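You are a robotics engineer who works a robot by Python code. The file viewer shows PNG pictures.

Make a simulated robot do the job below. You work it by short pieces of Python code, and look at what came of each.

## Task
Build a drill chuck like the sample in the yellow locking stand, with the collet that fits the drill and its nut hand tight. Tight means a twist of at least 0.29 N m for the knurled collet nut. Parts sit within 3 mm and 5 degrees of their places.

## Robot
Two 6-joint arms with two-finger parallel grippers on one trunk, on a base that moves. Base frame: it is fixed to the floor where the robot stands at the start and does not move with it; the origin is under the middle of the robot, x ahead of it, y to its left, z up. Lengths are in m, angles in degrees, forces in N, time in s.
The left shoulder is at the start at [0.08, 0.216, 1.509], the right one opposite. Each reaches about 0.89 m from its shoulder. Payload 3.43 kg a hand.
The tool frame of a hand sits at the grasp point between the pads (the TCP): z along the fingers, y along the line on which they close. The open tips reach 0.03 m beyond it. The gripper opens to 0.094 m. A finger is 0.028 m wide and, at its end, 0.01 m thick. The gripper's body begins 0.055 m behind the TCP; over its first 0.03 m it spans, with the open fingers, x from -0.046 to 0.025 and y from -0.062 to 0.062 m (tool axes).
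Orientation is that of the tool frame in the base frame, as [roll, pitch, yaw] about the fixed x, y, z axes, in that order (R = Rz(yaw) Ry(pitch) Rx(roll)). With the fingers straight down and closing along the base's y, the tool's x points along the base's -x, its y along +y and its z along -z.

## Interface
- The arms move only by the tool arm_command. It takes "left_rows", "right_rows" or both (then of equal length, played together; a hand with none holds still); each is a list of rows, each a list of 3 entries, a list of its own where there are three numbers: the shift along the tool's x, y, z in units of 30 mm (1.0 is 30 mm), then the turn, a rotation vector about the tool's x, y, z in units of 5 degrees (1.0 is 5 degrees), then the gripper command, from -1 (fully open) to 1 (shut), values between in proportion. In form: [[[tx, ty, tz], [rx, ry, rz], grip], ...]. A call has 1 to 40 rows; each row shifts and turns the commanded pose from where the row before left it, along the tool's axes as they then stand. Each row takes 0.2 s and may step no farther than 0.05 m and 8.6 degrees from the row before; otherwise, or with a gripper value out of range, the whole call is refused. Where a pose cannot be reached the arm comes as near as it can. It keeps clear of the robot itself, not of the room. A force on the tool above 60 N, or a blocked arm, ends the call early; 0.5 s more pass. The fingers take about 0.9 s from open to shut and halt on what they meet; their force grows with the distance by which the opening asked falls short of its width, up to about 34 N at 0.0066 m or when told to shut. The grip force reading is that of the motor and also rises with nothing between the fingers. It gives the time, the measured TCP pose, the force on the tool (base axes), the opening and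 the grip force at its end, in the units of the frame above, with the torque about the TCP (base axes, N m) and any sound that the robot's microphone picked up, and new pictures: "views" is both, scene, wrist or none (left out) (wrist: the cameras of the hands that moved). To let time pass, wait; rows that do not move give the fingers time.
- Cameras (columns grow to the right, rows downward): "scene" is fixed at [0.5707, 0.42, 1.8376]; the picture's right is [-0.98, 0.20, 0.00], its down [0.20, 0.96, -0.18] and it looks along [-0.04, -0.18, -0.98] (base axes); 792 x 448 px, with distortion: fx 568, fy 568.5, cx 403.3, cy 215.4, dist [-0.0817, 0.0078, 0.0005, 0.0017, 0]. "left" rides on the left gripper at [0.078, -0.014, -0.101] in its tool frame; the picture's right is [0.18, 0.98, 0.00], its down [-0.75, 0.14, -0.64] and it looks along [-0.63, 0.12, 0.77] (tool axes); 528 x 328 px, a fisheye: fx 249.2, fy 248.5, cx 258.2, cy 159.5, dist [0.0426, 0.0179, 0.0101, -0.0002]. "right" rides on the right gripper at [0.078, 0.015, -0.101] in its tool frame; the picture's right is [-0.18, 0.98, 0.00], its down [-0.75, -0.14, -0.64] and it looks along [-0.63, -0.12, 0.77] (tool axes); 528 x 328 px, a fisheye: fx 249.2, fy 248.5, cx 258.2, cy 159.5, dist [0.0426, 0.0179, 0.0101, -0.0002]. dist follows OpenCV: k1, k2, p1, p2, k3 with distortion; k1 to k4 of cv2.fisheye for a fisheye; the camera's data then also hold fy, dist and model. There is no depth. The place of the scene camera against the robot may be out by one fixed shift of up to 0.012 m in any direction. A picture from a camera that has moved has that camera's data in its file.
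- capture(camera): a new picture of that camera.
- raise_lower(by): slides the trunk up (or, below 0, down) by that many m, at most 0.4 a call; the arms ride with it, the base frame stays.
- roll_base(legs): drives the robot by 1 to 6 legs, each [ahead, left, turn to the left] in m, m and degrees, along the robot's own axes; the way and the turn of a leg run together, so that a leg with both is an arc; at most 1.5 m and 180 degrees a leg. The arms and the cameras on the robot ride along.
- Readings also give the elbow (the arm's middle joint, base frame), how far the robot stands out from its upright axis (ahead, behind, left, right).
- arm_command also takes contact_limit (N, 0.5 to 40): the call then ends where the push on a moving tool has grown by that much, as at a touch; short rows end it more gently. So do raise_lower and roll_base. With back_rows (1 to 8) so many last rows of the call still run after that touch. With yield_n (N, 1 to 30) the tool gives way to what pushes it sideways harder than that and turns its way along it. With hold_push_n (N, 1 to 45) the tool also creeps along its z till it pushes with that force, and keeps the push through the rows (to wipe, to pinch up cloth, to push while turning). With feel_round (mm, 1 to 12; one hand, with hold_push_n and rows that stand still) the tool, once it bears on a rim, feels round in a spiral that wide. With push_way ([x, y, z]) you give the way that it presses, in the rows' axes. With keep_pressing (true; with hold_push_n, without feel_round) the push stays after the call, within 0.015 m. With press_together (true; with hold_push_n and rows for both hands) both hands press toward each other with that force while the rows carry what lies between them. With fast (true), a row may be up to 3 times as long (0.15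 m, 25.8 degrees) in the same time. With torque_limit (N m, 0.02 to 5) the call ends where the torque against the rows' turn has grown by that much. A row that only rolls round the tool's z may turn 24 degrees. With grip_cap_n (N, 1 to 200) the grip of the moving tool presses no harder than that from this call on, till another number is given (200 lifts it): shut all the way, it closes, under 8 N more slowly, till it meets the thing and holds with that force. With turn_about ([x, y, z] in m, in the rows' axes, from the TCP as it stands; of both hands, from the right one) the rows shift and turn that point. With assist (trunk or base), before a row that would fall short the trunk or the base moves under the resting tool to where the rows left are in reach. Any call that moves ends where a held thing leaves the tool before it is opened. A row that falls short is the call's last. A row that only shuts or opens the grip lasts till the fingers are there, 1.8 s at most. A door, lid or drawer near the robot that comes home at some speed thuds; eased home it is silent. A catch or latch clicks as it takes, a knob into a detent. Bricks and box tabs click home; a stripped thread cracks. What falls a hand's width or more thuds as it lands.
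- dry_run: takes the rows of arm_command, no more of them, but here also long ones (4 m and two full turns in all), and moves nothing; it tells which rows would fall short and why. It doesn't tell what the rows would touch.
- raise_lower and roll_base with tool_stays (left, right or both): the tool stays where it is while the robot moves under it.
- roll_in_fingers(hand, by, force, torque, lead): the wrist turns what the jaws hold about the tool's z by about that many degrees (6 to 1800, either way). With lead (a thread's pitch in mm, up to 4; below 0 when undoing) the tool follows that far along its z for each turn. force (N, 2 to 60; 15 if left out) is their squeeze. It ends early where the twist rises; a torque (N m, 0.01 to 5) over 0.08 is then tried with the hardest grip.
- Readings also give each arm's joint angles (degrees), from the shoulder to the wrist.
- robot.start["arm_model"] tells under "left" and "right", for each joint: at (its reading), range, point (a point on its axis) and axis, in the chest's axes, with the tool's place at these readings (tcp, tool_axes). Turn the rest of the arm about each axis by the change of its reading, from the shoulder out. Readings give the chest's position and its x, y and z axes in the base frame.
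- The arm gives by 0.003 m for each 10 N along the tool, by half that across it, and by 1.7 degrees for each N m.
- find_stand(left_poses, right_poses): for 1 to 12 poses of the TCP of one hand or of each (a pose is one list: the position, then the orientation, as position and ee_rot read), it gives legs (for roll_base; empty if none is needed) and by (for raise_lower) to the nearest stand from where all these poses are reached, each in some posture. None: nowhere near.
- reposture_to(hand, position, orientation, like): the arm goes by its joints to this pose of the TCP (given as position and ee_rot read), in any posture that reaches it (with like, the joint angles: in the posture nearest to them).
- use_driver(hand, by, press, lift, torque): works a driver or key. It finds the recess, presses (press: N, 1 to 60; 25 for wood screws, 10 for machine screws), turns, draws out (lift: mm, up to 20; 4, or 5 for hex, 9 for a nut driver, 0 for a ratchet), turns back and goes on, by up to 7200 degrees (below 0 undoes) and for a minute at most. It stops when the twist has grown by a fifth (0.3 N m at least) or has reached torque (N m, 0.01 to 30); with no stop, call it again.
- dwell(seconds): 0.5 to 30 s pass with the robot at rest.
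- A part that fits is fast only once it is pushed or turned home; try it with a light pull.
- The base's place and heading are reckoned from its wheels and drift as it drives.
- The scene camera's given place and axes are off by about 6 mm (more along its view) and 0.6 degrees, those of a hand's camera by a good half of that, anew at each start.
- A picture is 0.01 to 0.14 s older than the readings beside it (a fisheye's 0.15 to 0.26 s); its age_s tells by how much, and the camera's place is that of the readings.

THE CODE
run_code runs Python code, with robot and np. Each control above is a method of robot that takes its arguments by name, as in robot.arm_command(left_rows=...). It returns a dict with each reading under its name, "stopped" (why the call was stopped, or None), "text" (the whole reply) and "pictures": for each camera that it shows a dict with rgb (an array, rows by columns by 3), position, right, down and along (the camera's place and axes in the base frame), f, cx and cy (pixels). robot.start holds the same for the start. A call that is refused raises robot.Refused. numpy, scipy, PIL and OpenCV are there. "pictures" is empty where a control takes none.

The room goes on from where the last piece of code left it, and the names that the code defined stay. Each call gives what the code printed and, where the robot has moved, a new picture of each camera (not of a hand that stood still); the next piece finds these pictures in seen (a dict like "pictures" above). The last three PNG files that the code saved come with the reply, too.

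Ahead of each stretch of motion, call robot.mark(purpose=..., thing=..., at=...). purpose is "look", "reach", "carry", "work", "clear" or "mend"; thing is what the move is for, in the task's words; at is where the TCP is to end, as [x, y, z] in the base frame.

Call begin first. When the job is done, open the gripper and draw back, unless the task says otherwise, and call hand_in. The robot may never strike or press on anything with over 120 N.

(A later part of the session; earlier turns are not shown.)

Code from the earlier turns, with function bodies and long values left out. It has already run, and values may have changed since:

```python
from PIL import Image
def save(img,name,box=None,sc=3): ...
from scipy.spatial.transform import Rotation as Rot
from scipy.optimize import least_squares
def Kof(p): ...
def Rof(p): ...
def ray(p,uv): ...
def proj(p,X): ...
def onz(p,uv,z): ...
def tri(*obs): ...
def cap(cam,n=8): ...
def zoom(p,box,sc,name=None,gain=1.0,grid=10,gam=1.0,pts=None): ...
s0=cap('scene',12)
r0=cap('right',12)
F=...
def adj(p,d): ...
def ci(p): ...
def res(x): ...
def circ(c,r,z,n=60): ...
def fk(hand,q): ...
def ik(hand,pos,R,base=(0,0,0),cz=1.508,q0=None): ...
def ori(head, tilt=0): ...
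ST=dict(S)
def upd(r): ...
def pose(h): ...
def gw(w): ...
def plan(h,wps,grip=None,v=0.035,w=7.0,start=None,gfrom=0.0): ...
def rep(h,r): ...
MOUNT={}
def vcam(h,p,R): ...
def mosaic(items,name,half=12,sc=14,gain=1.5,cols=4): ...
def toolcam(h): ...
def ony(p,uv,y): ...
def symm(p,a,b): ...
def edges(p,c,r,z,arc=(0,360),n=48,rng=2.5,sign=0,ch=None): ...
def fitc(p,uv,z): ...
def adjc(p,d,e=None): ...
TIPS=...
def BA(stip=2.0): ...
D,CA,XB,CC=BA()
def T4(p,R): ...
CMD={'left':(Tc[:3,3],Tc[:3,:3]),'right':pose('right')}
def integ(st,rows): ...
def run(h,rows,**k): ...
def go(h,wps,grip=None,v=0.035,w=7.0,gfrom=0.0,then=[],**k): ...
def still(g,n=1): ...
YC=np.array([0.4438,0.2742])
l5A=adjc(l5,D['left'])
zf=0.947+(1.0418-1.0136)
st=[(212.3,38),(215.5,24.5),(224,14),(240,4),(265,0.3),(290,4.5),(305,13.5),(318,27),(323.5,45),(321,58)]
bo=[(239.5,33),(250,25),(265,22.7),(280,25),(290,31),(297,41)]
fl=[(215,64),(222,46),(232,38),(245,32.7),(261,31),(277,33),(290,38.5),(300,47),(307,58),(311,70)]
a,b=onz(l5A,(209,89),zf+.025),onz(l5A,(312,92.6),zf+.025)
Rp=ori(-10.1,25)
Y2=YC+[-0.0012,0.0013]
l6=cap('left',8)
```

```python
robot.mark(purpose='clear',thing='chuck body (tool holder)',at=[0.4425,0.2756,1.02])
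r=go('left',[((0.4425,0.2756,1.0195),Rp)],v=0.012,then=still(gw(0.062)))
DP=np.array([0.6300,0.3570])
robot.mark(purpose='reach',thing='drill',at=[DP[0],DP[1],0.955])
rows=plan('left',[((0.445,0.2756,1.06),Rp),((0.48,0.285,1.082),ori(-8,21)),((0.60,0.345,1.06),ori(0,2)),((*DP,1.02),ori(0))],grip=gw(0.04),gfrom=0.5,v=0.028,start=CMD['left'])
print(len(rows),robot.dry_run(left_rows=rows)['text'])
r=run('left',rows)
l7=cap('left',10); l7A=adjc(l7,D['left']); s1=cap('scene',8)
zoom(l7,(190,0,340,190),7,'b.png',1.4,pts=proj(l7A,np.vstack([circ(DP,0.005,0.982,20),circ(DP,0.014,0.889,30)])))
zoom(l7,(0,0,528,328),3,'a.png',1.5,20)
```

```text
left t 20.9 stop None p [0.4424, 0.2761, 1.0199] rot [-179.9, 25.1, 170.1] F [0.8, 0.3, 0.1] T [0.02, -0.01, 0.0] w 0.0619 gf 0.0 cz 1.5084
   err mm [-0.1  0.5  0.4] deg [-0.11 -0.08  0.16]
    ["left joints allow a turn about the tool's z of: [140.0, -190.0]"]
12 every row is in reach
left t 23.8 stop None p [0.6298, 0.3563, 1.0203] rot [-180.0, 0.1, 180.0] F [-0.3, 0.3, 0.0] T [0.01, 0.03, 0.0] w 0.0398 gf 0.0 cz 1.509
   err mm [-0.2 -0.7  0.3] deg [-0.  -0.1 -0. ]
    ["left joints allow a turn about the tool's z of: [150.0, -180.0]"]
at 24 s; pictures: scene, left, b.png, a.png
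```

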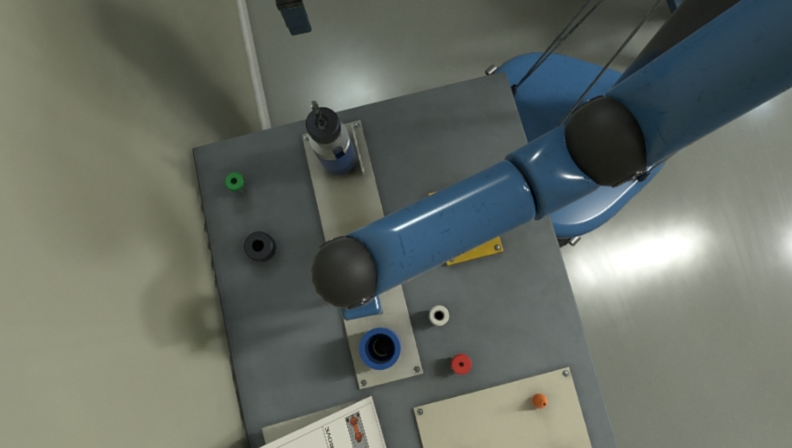

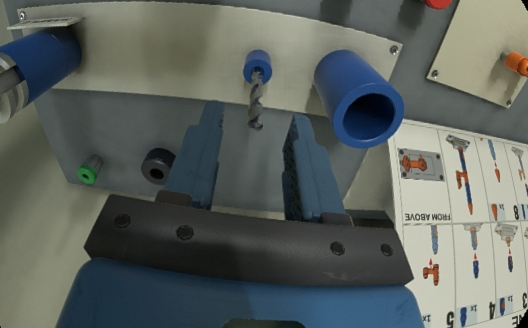

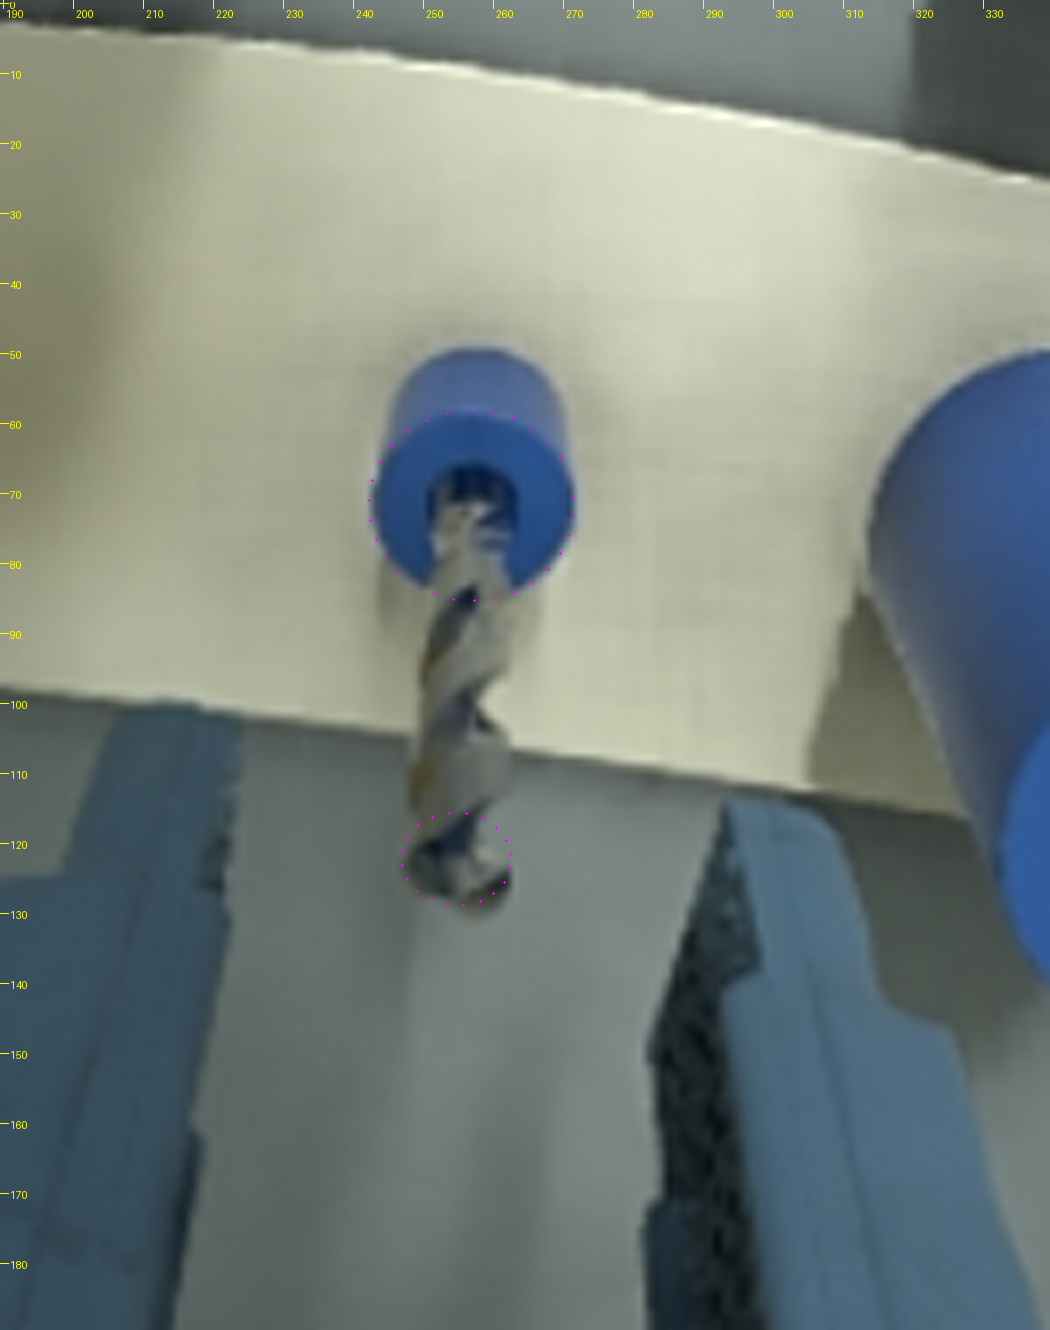

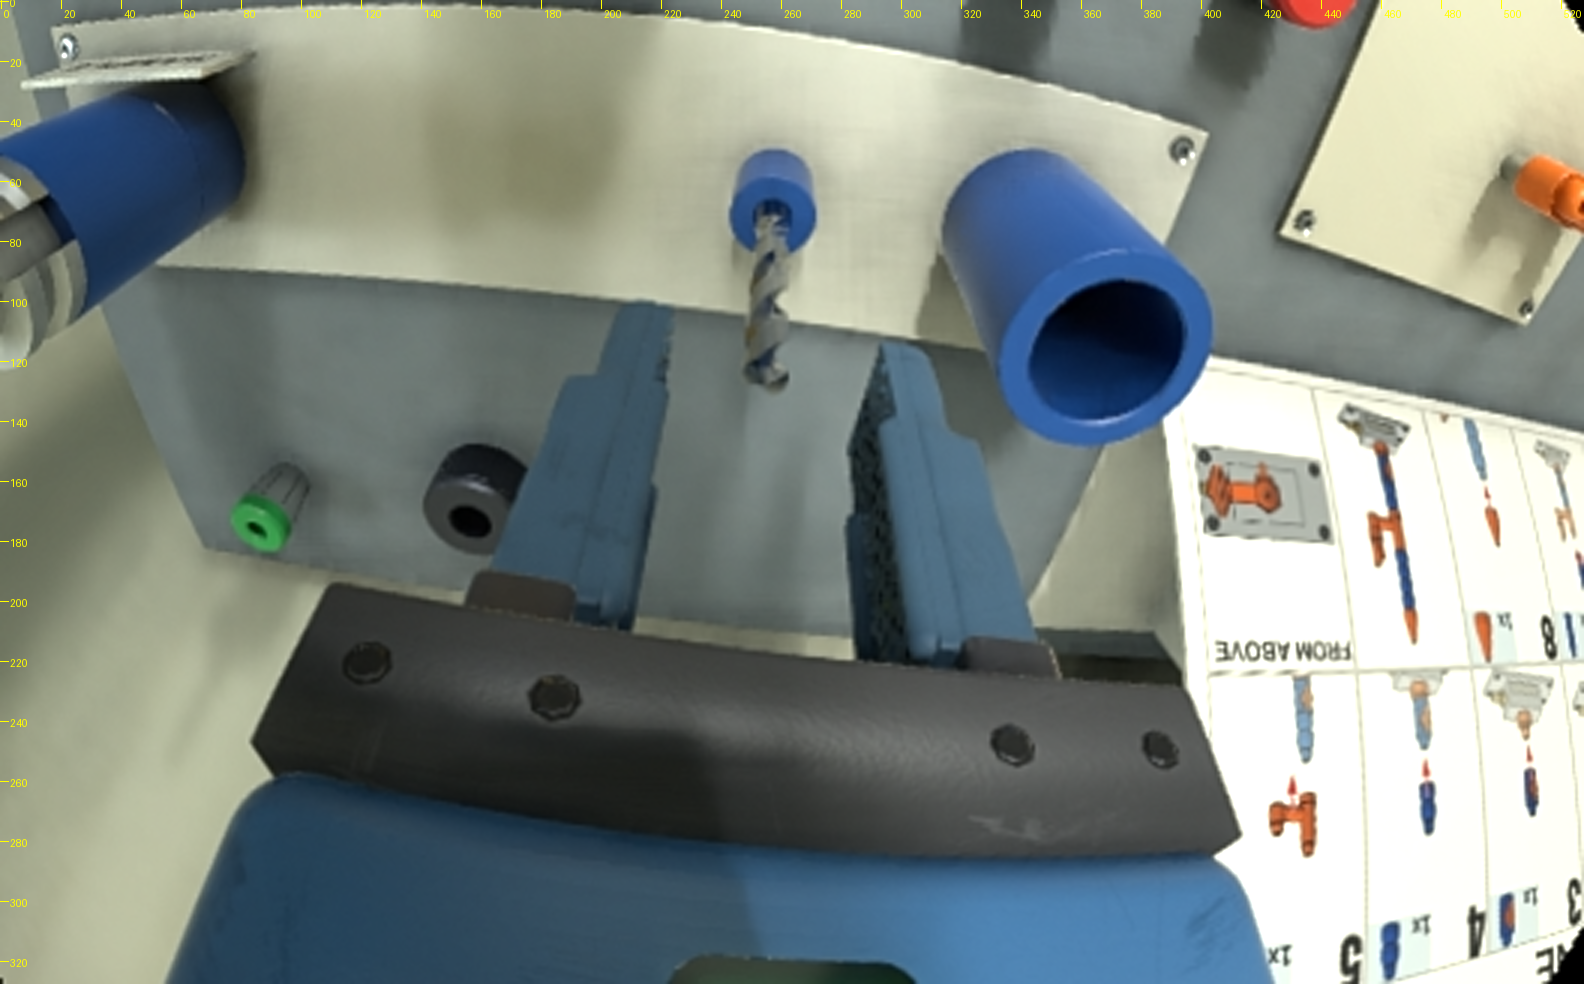

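```python
sA=CA[0]
for n,r_,ch in (('white',.0075,(1,1,1)),('red',.0035,(1,0,0)),('green',.0055,(0,1,0))):
    out=[]
    for p in (sA,CA[1],CA[2],l7A):
        u=proj(p,XB[n])
        if not(8<u[1]<440 and 8<u[0]<520): continue
        c=XB[n].copy()
        for it in range(3):
            f,_=fitc(p,edges(p,c,r_,c[2],sign=1,ch=ch,rng=2),c[2]); c[:2]=f[:2]
        out.append(round(f[2]*2000,1))
    print(n,'bore mm',out)
r=go('left',[((DP[0]+0.0005,DP[1]+0.0003,0.956),ori(0))],grip=gw(0.026),v=0.018,then=still(1.0))
l8=cap('left',10); l8A=adjc(l8,D['left']); p8=pose('left')
zoom(l8,(190,40,320,230),7,'b.png',1.5,pts=proj(l8A,np.vstack([circ(DP,0.005,0.982,20),circ(DP,0.014,0.889,30)])))
```

```text
white bore mm [np.float64(15.8), np.float64(16.3)]
red bore mm [np.float64(7.0), np.float64(6.2), np.float64(6.7)]
green bore mm [np.float64(10.7), np.float64(11.3), np.float64(9.6), np.float64(9.7)]
left t 25.9 stop None p [0.6302, 0.3571, 0.9572] rot [-180.0, 0.0, 180.0] F [-0.1, 0.5, 0.8] T [0.05, -0.01, -0.02] w 0.009 gf 34.1 cz 1.509
   err mm [-0.3 -0.2  1.2] deg [-0.  0. -0.]
    ["left joints allow a turn about the tool's z of: [150.0, -180.0]"]
at 26 s; pictures: scene, left, b.png
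```

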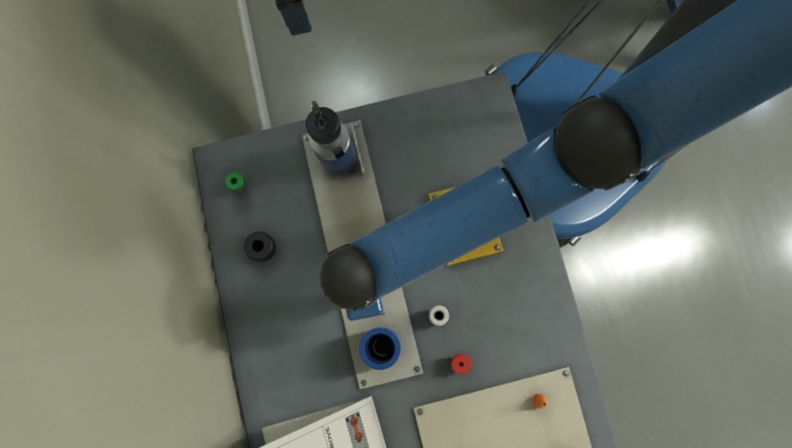

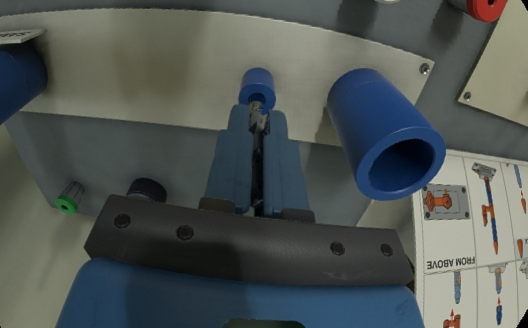

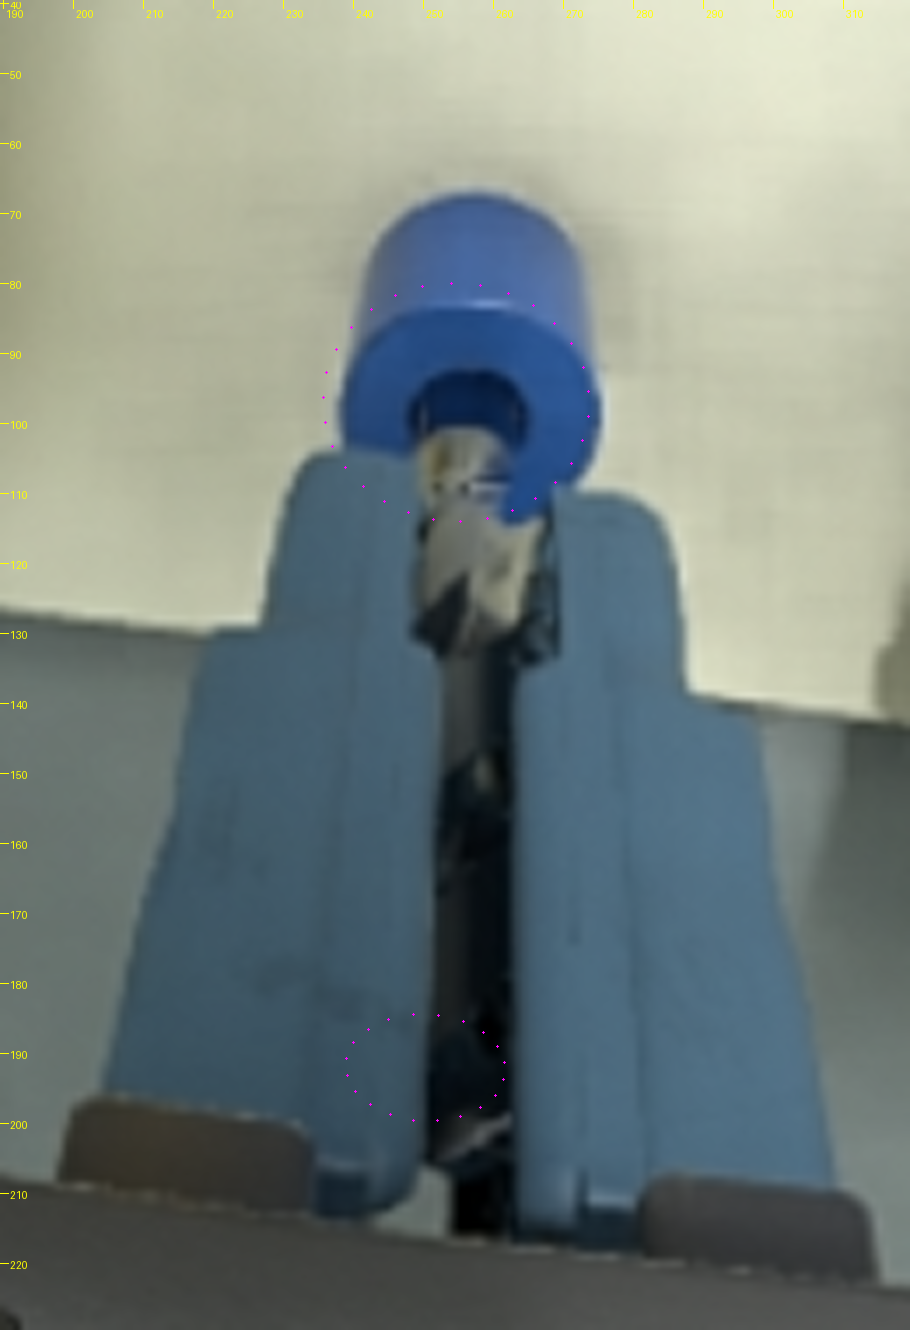

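```python
robot.mark(purpose='carry',thing='drill',at=[0.6305,0.3573,1.10])
r=go('left',[((DP[0]+0.0005,DP[1]+0.0003,1.10),ori(0))],v=0.025)
l9=cap('left',10)
def chestT(): 
    U,_,Vt=np.linalg.svd(np.array(ST['chest axes']).T); return T4(ST['chest position'],U@Vt)
T0=chestT(); print(ST['right_position'])
robot.mark(purpose='reach',thing='green collet (stand at the bench end)',at=[0.478,0.263,1.174])
r=upd(robot.roll_base(legs=[[0.055,-0.642,90]])); print(r['text'])
T1=chestT()
for h in CMD:
    T=T1@np.linalg.inv(T0)@T4(*CMD[h]); CMD[h]=(T[:3,3],T[:3,:3]); print(h,T[:3,3].round(4),Rot.from_matrix(T[:3,:3]).as_euler('xyz',degrees=True).round(2))
zoom(l9,(215,55,300,145),12,'b.png',1.4)
```

```text
left t 28.0 stop None p [0.6302, 0.3576, 1.101] rot [-180.0, 0.0, 180.0] F [0.0, 0.6, -1.0] T [-0.02, 0.0, 0.03] w 0.0092 gf 34.2 cz 1.509
   err mm [-0.3  0.3  1. ] deg [-0.  0. -0.]
    ["left joints allow a turn about the tool's z of: [150.0, -180.0]"]
[0.6371, -0.0347, 1.1732]
clock: 32.3
left_position: [0.075, 0.2488, 1.1014]
left_ee_rot: [-179.9, 0.1, -90.1]
left_ft_force: [-0.4, 0.2, -0.1]
left_wrist_torque: [0.02, -0.01, 0.0]
left_gripper_width: 0.0092
left_gripper_force: 34.3
left_joint angles: [14.6, 38.2, 0.0, 69.1, 0.2, -107.2, -14.7]
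left_elbow: [0.1552, -0.0576, 1.2449]
right_position: [0.468, 0.2562, 1.1732]
right_ee_rot: [-179.9, 0.0, -89.8]
right_ft_force: [-0.6, 0.2, -0.7]
right_wrist_torque: [0.02, -0.01, 0.0]
right_gripper_width: 0.0941
right_gripper_force: 0.1
right_joint angles: [-18.1, 45.0, 0.0, 70.1, 0.0, -115.0, 18.1]
right_elbow: [0.563, -0.0316, 1.2795]
trunk travel left (down, up): [-0.84, 0.0]
robot x, y, heading: [0.4351, -0.3806, 90.0]
stands out: [0.687, 0.378, 0.407, 0.368]
chest position: [0.4346, -0.38, 1.5085]
chest axes: [[-0.0016, 1.0, -0.0007], [-1.0, -0.0016, -0.0009], [-0.0009, 0.0007, 1.0]]
cut short: leg 1
left [0.0764 0.25   1.099 ] [-1.7995e+02 -2.0000e-02 -8.9910e+01]
right [0.4683 0.257  1.1735] [-1.7995e+02 -2.0000e-02 -8.9910e+01]
at 32 s; pictures: scene, right, left, b.png
```

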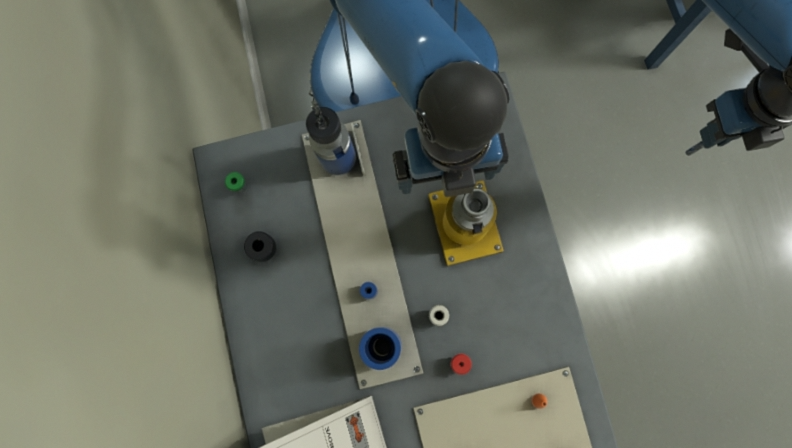

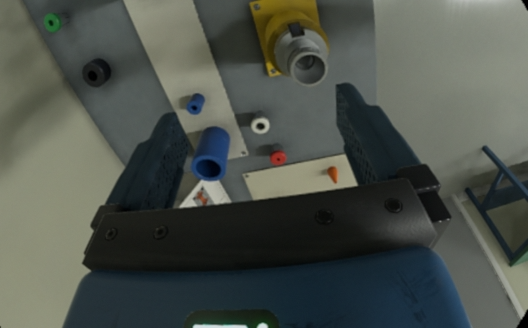

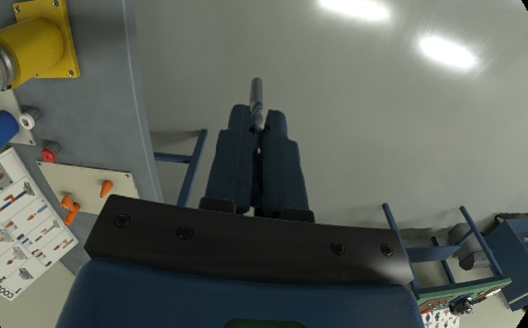

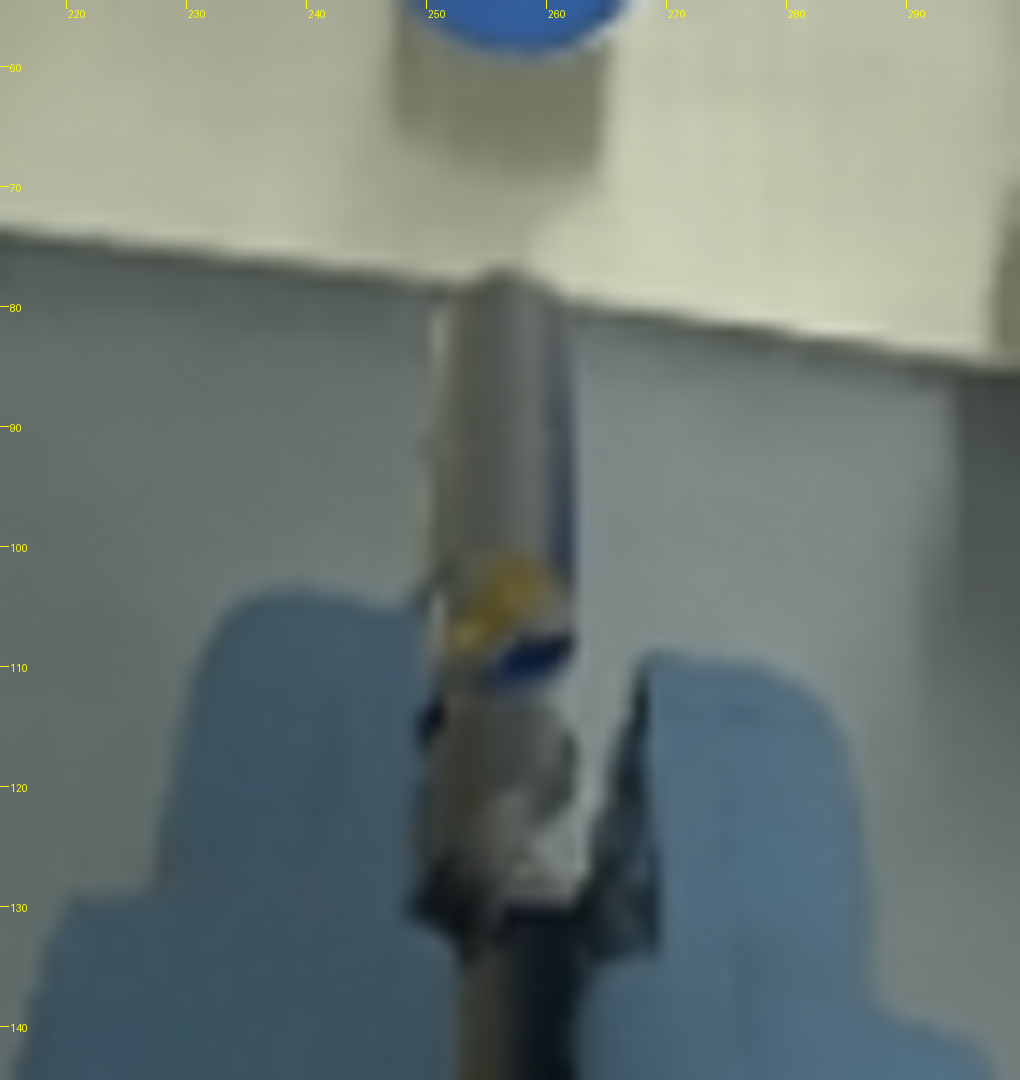

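```python
print(r['stopped'])
s2=cap('scene',10); r1=cap('right',12); l10=cap('left',10); pr1=pose('right')
M=Image.new('RGB',(1400,720)); M.paste(zoom(s0,(215,85,390,265),4,None,1.5),(0,0)); M.paste(zoom(s2,(215,85,390,265),4,None,1.5),(700,0)); M.save('a.png')
zoom(r1,(20,0,380,200),4.4,'b.png',1.8)
mosaic([(r1,uv) for uv in [(52,22),(92.5,75),(193.5,108),(260.5,126),(278.5,158.5),(243.5,152.5),(257,7),(272.5,72),(175,112),(188.5,145),(335.5,84.5),(336.5,125)]],'c.png',gain=2)
```

```text
None
at 32 s; pictures: a.png, b.png, c.png
```

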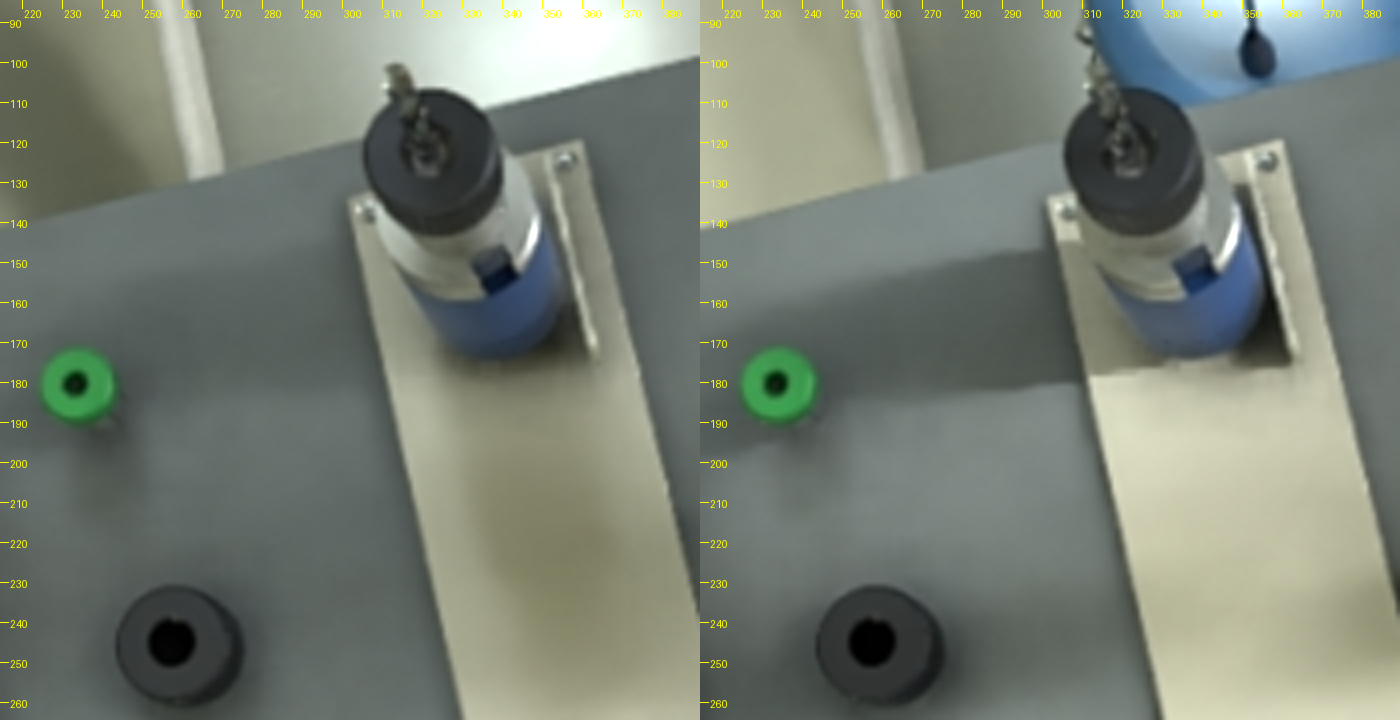

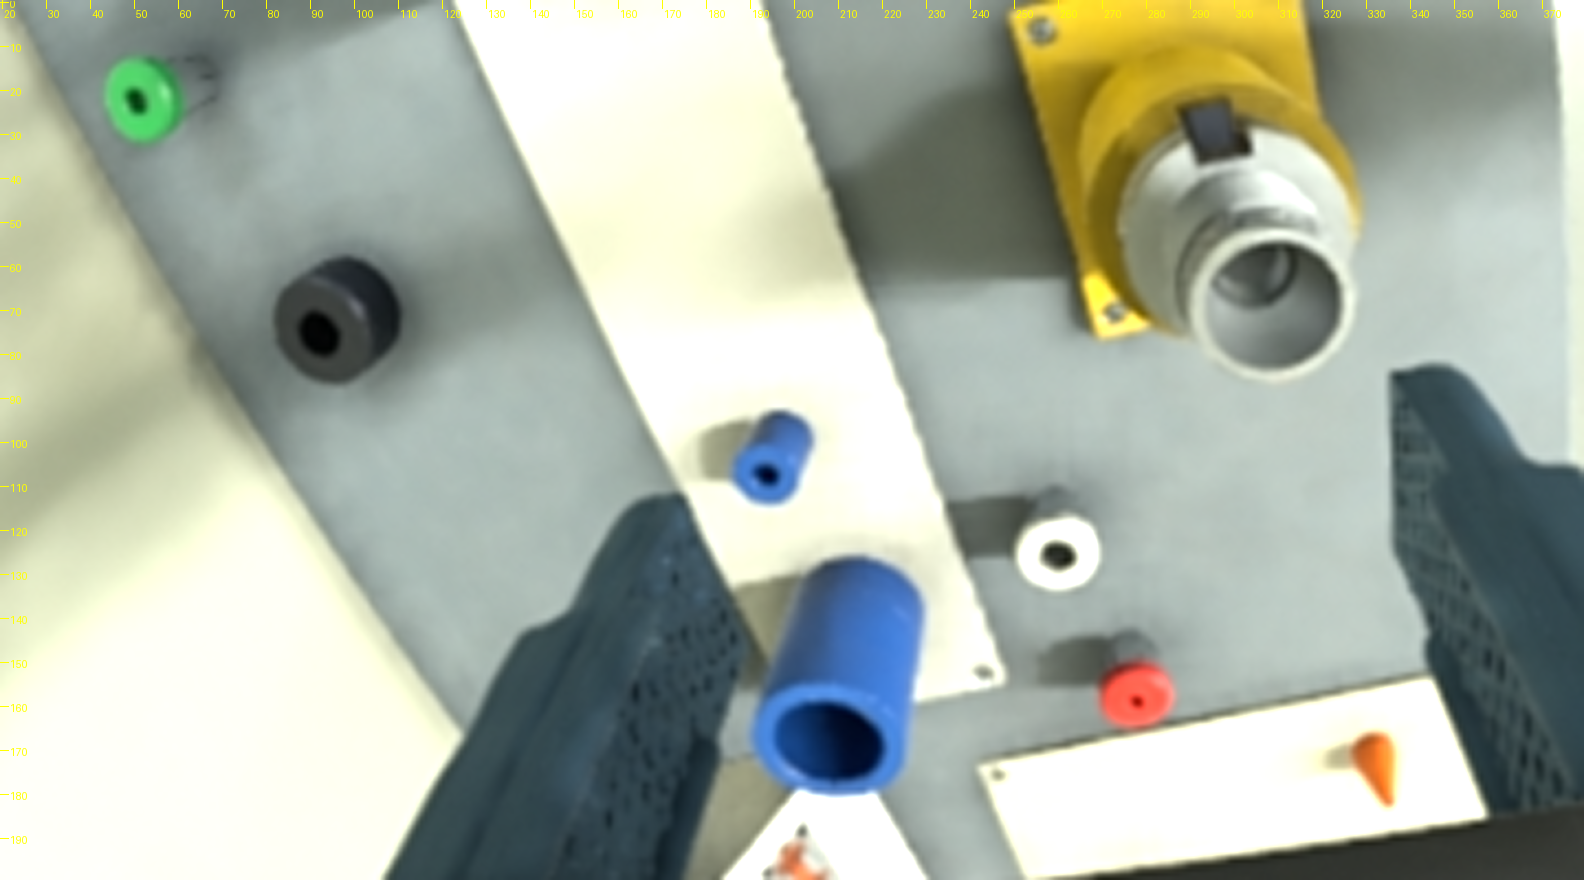

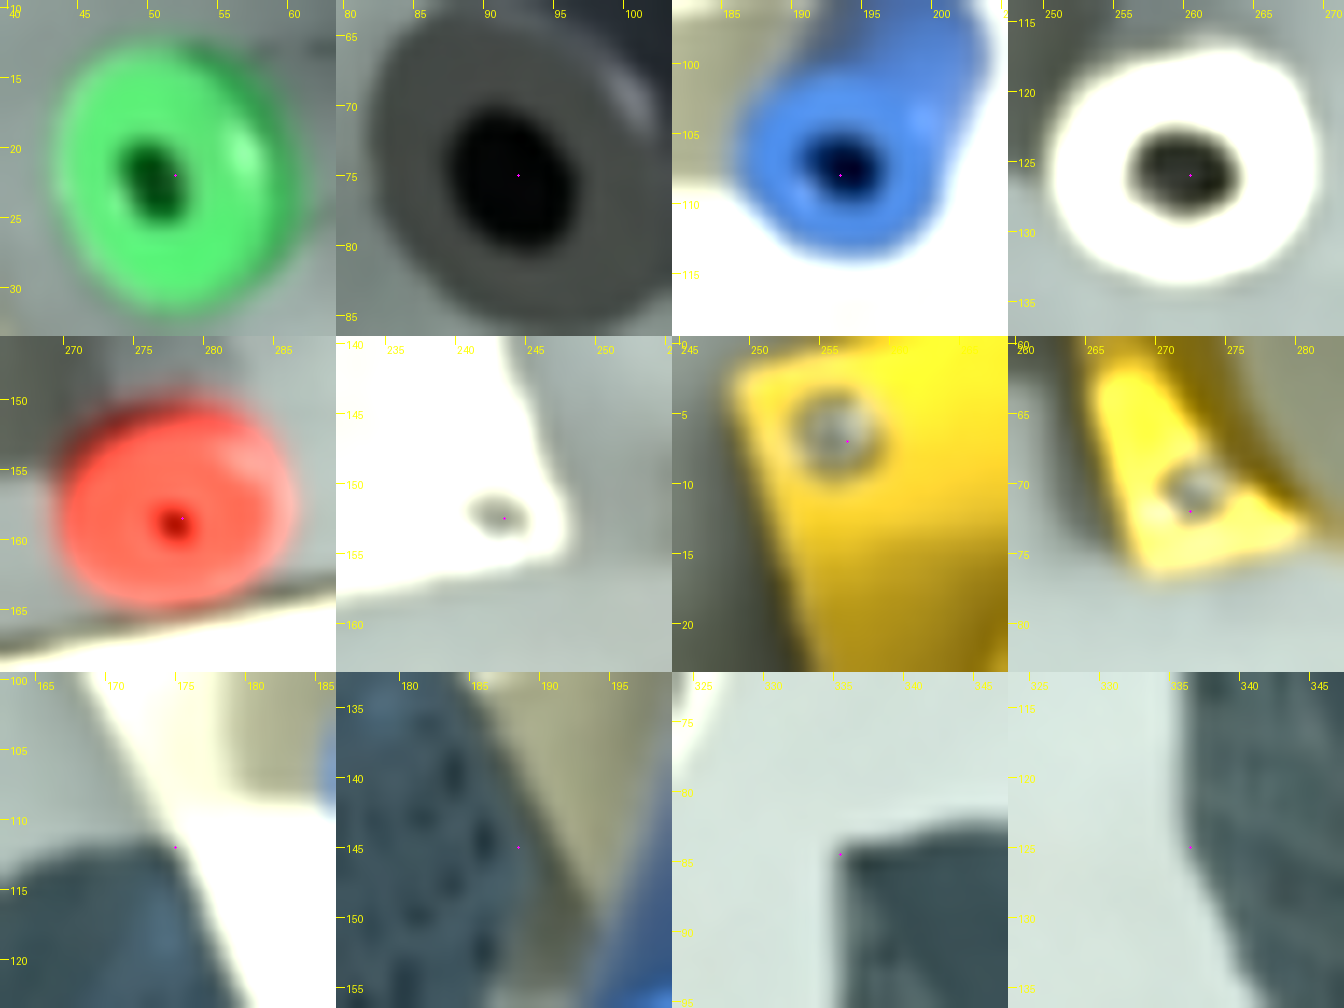

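```python
XB['hm']=np.array([0.4435,0.2757,1.0305])
obs1=dict(green=(50.4,22.7),nut=(92,75.3),dpot=(193.6,107.3),white=(260,125.7),red=(278,159),rack_nl=(243,152.3),ys_far_r=(256.3,6.6),ys_far_l=(272.7,70.6),pl_fr=(246.3,175.5),hm=(309,69.6))
TIPS['right']=[((175,111.8),(.014,-.048,.03)),((189.5,145.5),(-.014,-.048,.03)),((335,83.8),(.014,.048,.03)),((336.3,125),(-.014,.048,.03))]
def plan2(x,P): return Rot.from_euler('z',x[2]).apply(np.array(P)-[0.44,0.27,0])+[0.44+x[0],0.27+x[1],0]
def res(x):
    d=x[:6]; r=[]; c=adjc(r1,d,x[9:15]); c0=adjc(r0,d,x[15:21])
    for k,uv in obs1.items(): r+=list((proj(c,plan2(x[6:9],XB[k]))-uv)/0.8)
    for k in ('rack_fr','rack_fl','nut','dpot'):
        uv=[u for p,u in F[k] if p is r0][0]; r+=list((proj(c0,XB[k])-uv)/1.2)
    for uv,P in TIPS['right']: r+=list((proj(adjc(toolcam('right'),d),P)-uv)/1.2)
    return np.r_[r,d[:3]/.003,d[3:]/.005,x[9:12]/.0006,x[12:15]/.003,x[15:18]/.0006,x[18:21]/.003]
s=least_squares(res,np.zeros(21),x_scale=.001); x=s.x; print(s.cost,s.fun[:36].round(1)); print(x[:3]*1000,np.degrees(x[3:6]),x[6:8],np.degrees(x[8]))
D['right']=x[:6]; W={k:plan2(x[6:9],v) for k,v in XB.items()}; PL=x[6:9]
for k in('green','nut','hm','stip'): print(k,W[k].round(4))
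print('wall',plan2(PL,onz(sA,(193,149),0.849)),plan2(PL,onz(sA,(247,440),0.849)))
BASE=(0.4346,-0.380,90.09)
def segd(a,b,c,d):
    t=np.linspace(0,1,25)[:,None]; A=a+(b-a)*t; Bq=c+(d-c)*t; return np.linalg.norm(A[:,None]-Bq[None],axis=2).min()
def check(h,rows,cz=None,open_=0.06):
    st=CMD[h]; q=ST[h+'_joint angles']; tip=W['stip']+[0,0,.003]; nt=W['snut']; foot=np.r_[nt[:2],0.85]
    for row in rows:
        st=integ(st,[row]); q,e,pts=ik(h,*st,BASE,cz or ST['chest position'][2],q); p,R=st
        fa=pts[4]-(pts[5]-pts[4])*0.5
        parts=dict(fore=(fa,pts[5],.047),wrist=(pts[5],p-R[:,2]*.1,.05),body=(p+R@[-.01,-.04,-.085],p+R@[-.01,.04,-.085],.045),cam=(p+R@[.078,0,-.105],p+R@[.04,0,-.13],.04),fing=(p+R@[0,0,.0],p+R@[0,0,-.05],open_/2+.02))
        dd={k:min(segd(a,b,tip,nt)-.005,segd(a,b,nt-[0,0,.02],foot)-.032)-r_ for k,(a,b,r_) in parts.items()}; k=min(dd,key=dd.get)
        print(p.round(3),q[[0,1,3,5,6]],e,k,round(dd[k],3))
GC=W['green']
wps=[((0.64,0.285,1.16),ori(65)),((0.77,0.235,1.085),ori(35)),((GC[0],GC[1]+0.01,1.0),ori(15)),((GC[0],GC[1],0.955),ori(15))]
rows=plan('right',wps,grip=gw(0.056),start=CMD['right']); check('right',rows); print(robot.dry_run(right_rows=rows)['text'])
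```

```text
3.502509277212565 [ 0.3 -0.4  0.1  0.   0.   0.2 -0.1  0.2 -0.3 -0.5 -0.2  0.3  0.1  0.3
  0.2  0.2  0.6  0.1 -0.4 -0.4  0.3 -0.1 -0.5 -0.3  0.1 -0.1 -0.3  0.2
 -0.3 -0.5  0.3  1.2  0.3  0.1 -0.2 -0.2]
[0.96093808 1.75714355 2.85977917] [-0.238535    0.01311686 -0.06765819] [-0.02533025 -0.00034921] 2.037224138594194
green [0.8027 0.1383 0.8886]
nut [0.7774 0.2557 0.8777]
hm [0.418  0.2755 1.0305]
stip [0.6207 0.1193 1.1125]
wall [0.88118297 0.05354362 0.849     ] [0.84586383 0.57409379 0.849     ]
[0.48  0.261 1.173] [ -16.8   45.1   69.7 -114.8   18.4] 0.0 fore 0.137
[0.504 0.269 1.173] [ -14.4   45.2   69.4 -114.6   19.2] 0.0 fore 0.131
[0.538 0.277 1.171] [ -10.9   45.1   69.2 -114.3   20.6] 0.0 fore 0.123
[0.571 0.282 1.169] [  -7.6   44.9   69.2 -114.1   22.1] 0.0 fore 0.118
[0.603 0.284 1.165] [  -4.5   44.5   69.2 -113.7   23.8] 0.0 fore 0.114
[0.634 0.285 1.161] [  -1.5   44.1   69.2 -113.3   25.6] 0.0 fore 0.114
[0.666 0.283 1.154] [   1.6   43.3   69.3 -112.7   28.7] 0.0 fore 0.114
[0.698 0.275 1.14 ] [   4.8   41.5   70.2 -111.7   31.8] 0.0 fore 0.115
[0.729 0.263 1.122] [   8.    39.2   71.2 -110.4   35. ] 0.0 cam 0.107
[0.754 0.248 1.102] [  10.8   36.6   72.3 -108.9   38.6] 0.0 cam 0.097
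[0.771 0.233 1.083] [  12.9   33.9   73.5 -107.4   42.8] 0.0 cam 0.088
[0.784 0.211 1.063] [  14.8   30.    76.5 -106.5   46.3] 0.0 cam 0.076
[0.795 0.183 1.041] [  16.7   25.2   80.3 -105.6   49.6] 0.0 cam 0.067
[0.801 0.158 1.017] [  18.4   21.1   82.4 -103.5   53.4] 0.0 cam 0.063
[0.803 0.145 0.989] [ 19.   18.6  81.1 -99.7  56.1] 0.0 cam 0.058
[0.803 0.14  0.967] [ 19.2  17.7  78.4 -96.1  55.9] 0.0 cam 0.047
[0.803 0.138 0.955] [ 19.3  17.6  76.5 -94.1  55.8] 0.0 cam 0.042
every row is in reach
at 32 s; pictures: scene
```

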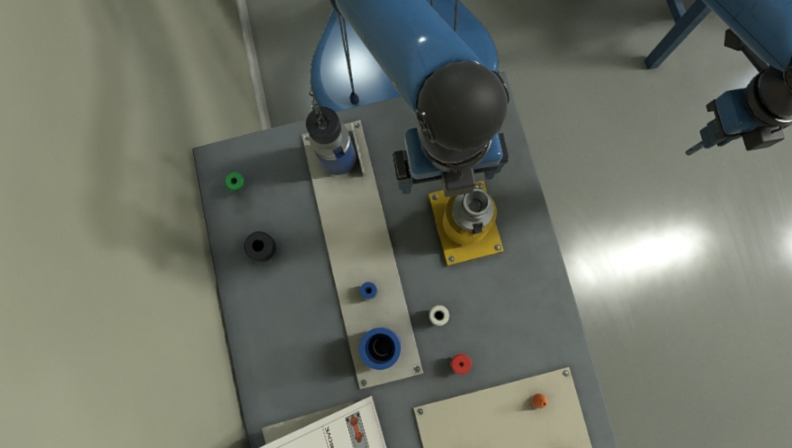

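```python
Rc=ori(36)
wps=[((0.64,0.285,1.16),ori(70)),((0.76,0.235,1.085),ori(50)),((GC[0]-0.003,GC[1]+0.01,1.0),Rc),((GC[0],GC[1],0.945),Rc)]
rows=plan('right',wps,grip=gw(0.056),start=CMD['right'])
robot.mark(purpose='reach',thing='green collet',at=[GC[0],GC[1],0.895])
r=run('right',rows)
r2=cap('right',12); r2A=adjc(r2,D['right'])
zoom(r2,(180,50,330,190),8,'b.png',1.8,pts=proj(r2A,np.vstack([circ(GC,0.0055,GC[2],20),circ(GC,0.0165,GC[2],40),circ(GC,0.0115,0.849,40)])))
```

```text
right t 36.1 stop None p [0.8014, 0.1356, 0.9436] rot [-180.0, -0.1, -143.9] F [-0.4, 0.7, 0.1] T [0.0, -0.01, -0.01] w 0.0563 gf 0.0 cz 1.5093
   err mm [-1.3 -2.7 -1.4] deg [-0.06  0.08  0.1 ]
    ["right joints allow a turn about the tool's z of: [130.0, -200.0]"]
at 36 s; pictures: scene, right, b.png
```

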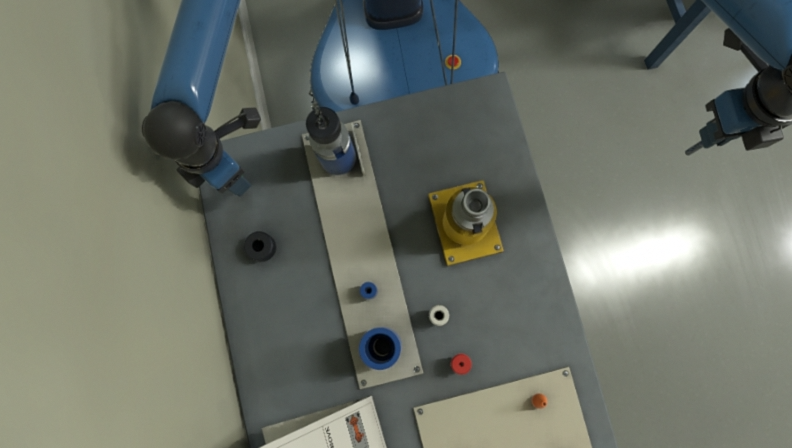

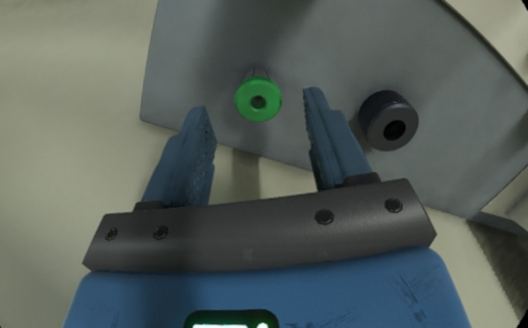

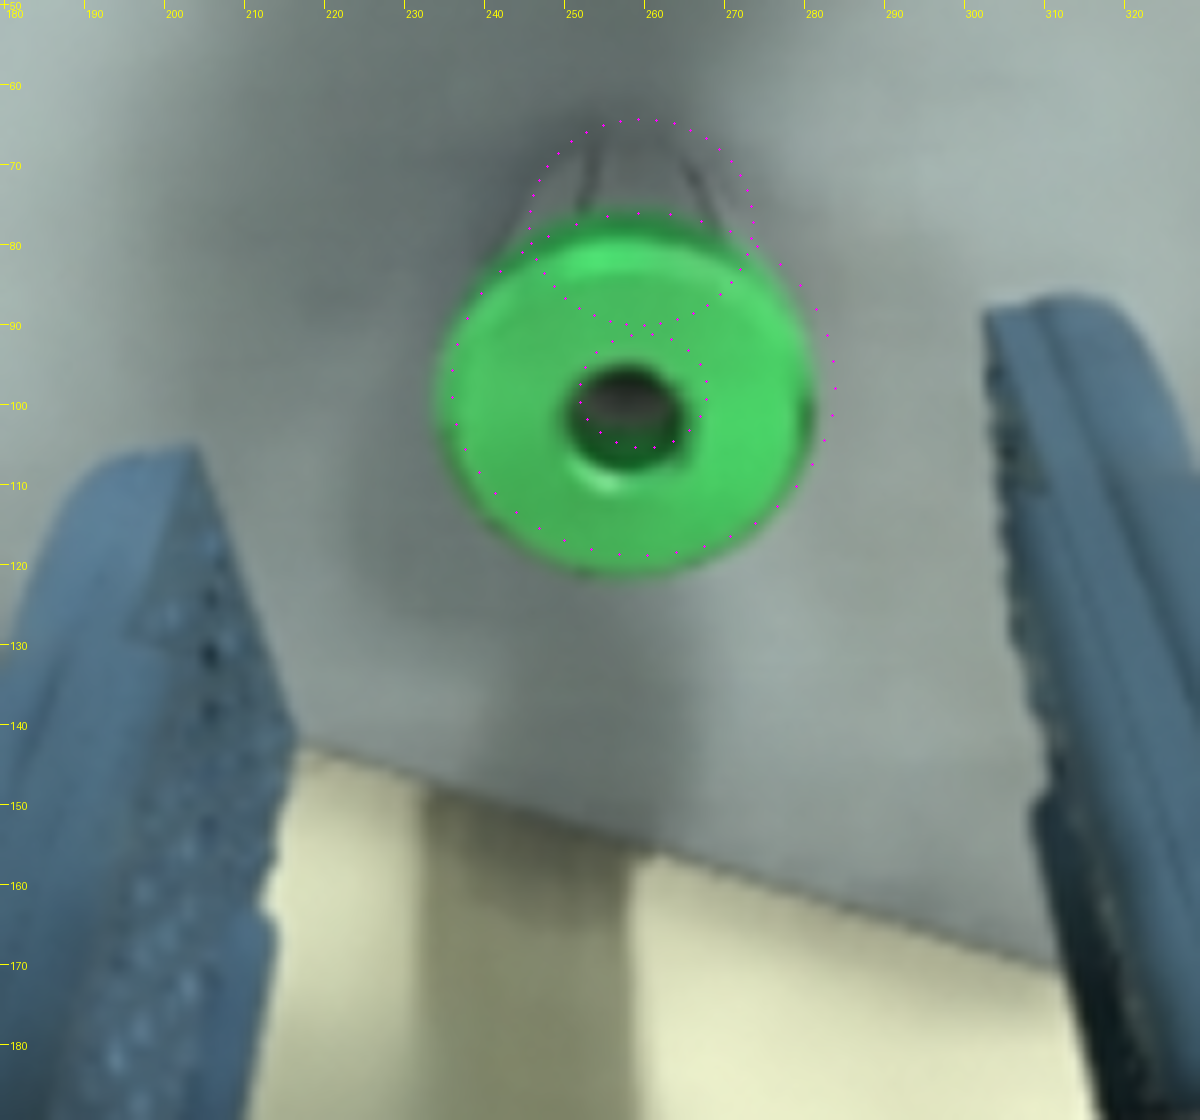

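```python
pr2=pose('right')
for c,(p,R) in ((r1,pr1),(r2,pr2)): print(R.T@(c['position']-p), np.degrees(Rot.from_matrix((R.T@Rof(c))@MOUNT['right'][1].T).as_rotvec()))
r1A=adjc(r1,D['right'])
print(tri((r1A,(50.4,22.7)),(r2A,(257.6,101.6))),tri((r1A,(92,75.3)),(r2A,(394.3,129.3))))
print(onz(r2A,(257.6,101.6),0.8886),onz(r2A,(394.3,129.3),0.8777))
tr=adjc(toolcam('right'),D['right'])
def wcam(t,p,R):
    q=dict(t); q['position']=p+R@t['position']; q['right'],q['down'],q['along']=(R@Rof(t)).T; return q
r2B=wcam(tr,*pr2); r2B['f32']=r2['f32']; print(onz(r2B,(257.6,101.6),0.8886),onz(r2B,(394.3,129.3),0.8777))
for uv in [(204,105),(216.5,142),(302.3,88.5)]: print(onz(tr,uv,0.03))
c=onz(r2B,(257.6,101.6),0.8886); print(fitc(r2B,edges(r2B,c,.0053,c[2],sign=1,ch=(0,1,0)),c[2]),fitc(r2B,edges(r2B,c,.0165,c[2]-.0015,arc=(-70,140),sign=-1,ch=(-1,2,-1)),c[2]-.0015))
q=ST['right_joint angles']; T=chestT(); print(T[:3,:3]@fk('right',q)[0]+T[:3,3], ST['chest position'],ST['robot x, y, heading'])
zoom(r2,(345,80,430,160),12,'b.png',2.5,pts=proj(r2B,np.vstack([circ(onz(r2B,(394.3,129.3),0.8777),a,z,40) for a,z in ((.01,.8777),(.025,.876),(.025,.849))])))
```

```text
[ 0.07624718  0.01509064 -0.10062649] [-0.07042187  0.12390548 -0.01280421]
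[ 0.07609299  0.0140212  -0.10176735] [-0.10185524 -0.02572033  0.03747313]
(array([0.8063, 0.1381, 0.8868]), [0.0002, 0.0002]) (array([0.7793, 0.2558, 0.8776]), [0.0007, 0.0007])
[0.80559878 0.13789134 0.8886    ] [0.77980642 0.25637194 0.8777    ]
[0.80333954 0.13708239 0.8886    ] [0.77765341 0.25444224 0.8777    ]
[ 0.01400376 -0.02879798  0.03      ]
[-0.01359589 -0.02906746  0.03      ]
[0.01381966 0.02882849 0.03      ]
(array([0.80361293, 0.13728833, 0.00516542]), np.float64(0.00010736180255117453)) (array([0.80377071, 0.13744043, 0.01619563]), np.float64(0.00017031113210756054))
[0.80321421 0.13554527 0.94567996] [0.4364, -0.3808, 1.5093] [0.4352, -0.3806, 90.0]
at 36 s; pictures: b.png
```

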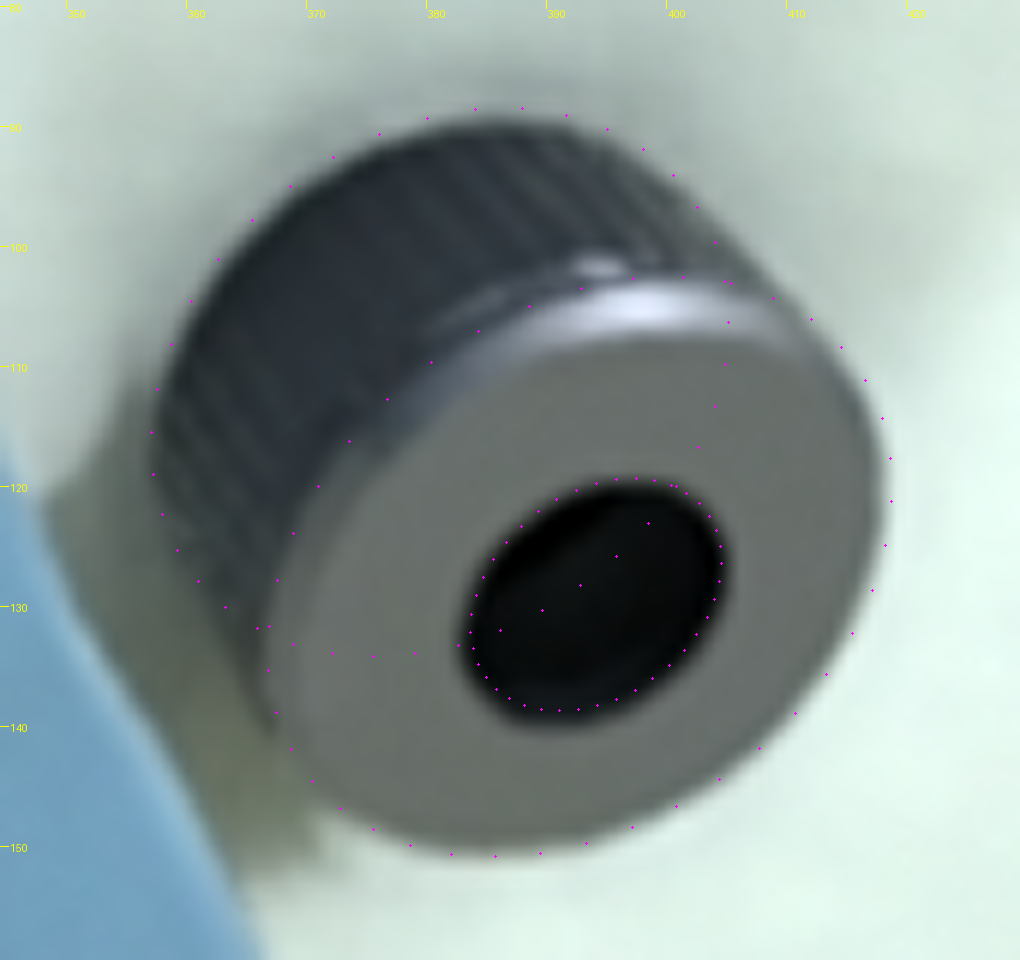

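```python
CMD['right']=(pose('right')[0],Rc)
NUT=onz(r2B,(394.2,129.8),0.8777)
r=go('right',[((0.8040,0.1376,0.9100),Rc)],grip=gw(0.046),v=0.012,then=still(1.0))
r3=cap('right',10); pr3=pose('right')
def tcirc(x,y,r_,z,n=40): return proj(tr,circ((x,y),r_,z,n))
zoom(r3,(200,60,320,190),9,'b.png',1.8,pts=np.vstack([tcirc(0,0,.0052,.0225,20),tcirc(0,0,.0165,.024),tcirc(0,0,.0115,.0625)]))
```

```text
right t 38.9 stop None p [0.8048, 0.1373, 0.9119] rot [-179.9, -0.1, -143.9] F [-0.2, -0.4, -0.2] T [-0.02, -0.01, 0.01] w 0.0319 gf 33.9 cz 1.5093
   err mm [ 0.8 -0.3  1.9] deg [-0.14  0.02  0.1 ]
    ["right joints allow a turn about the tool's z of: [130.0, -200.0]"]
at 39 s; pictures: scene, right, b.png
```

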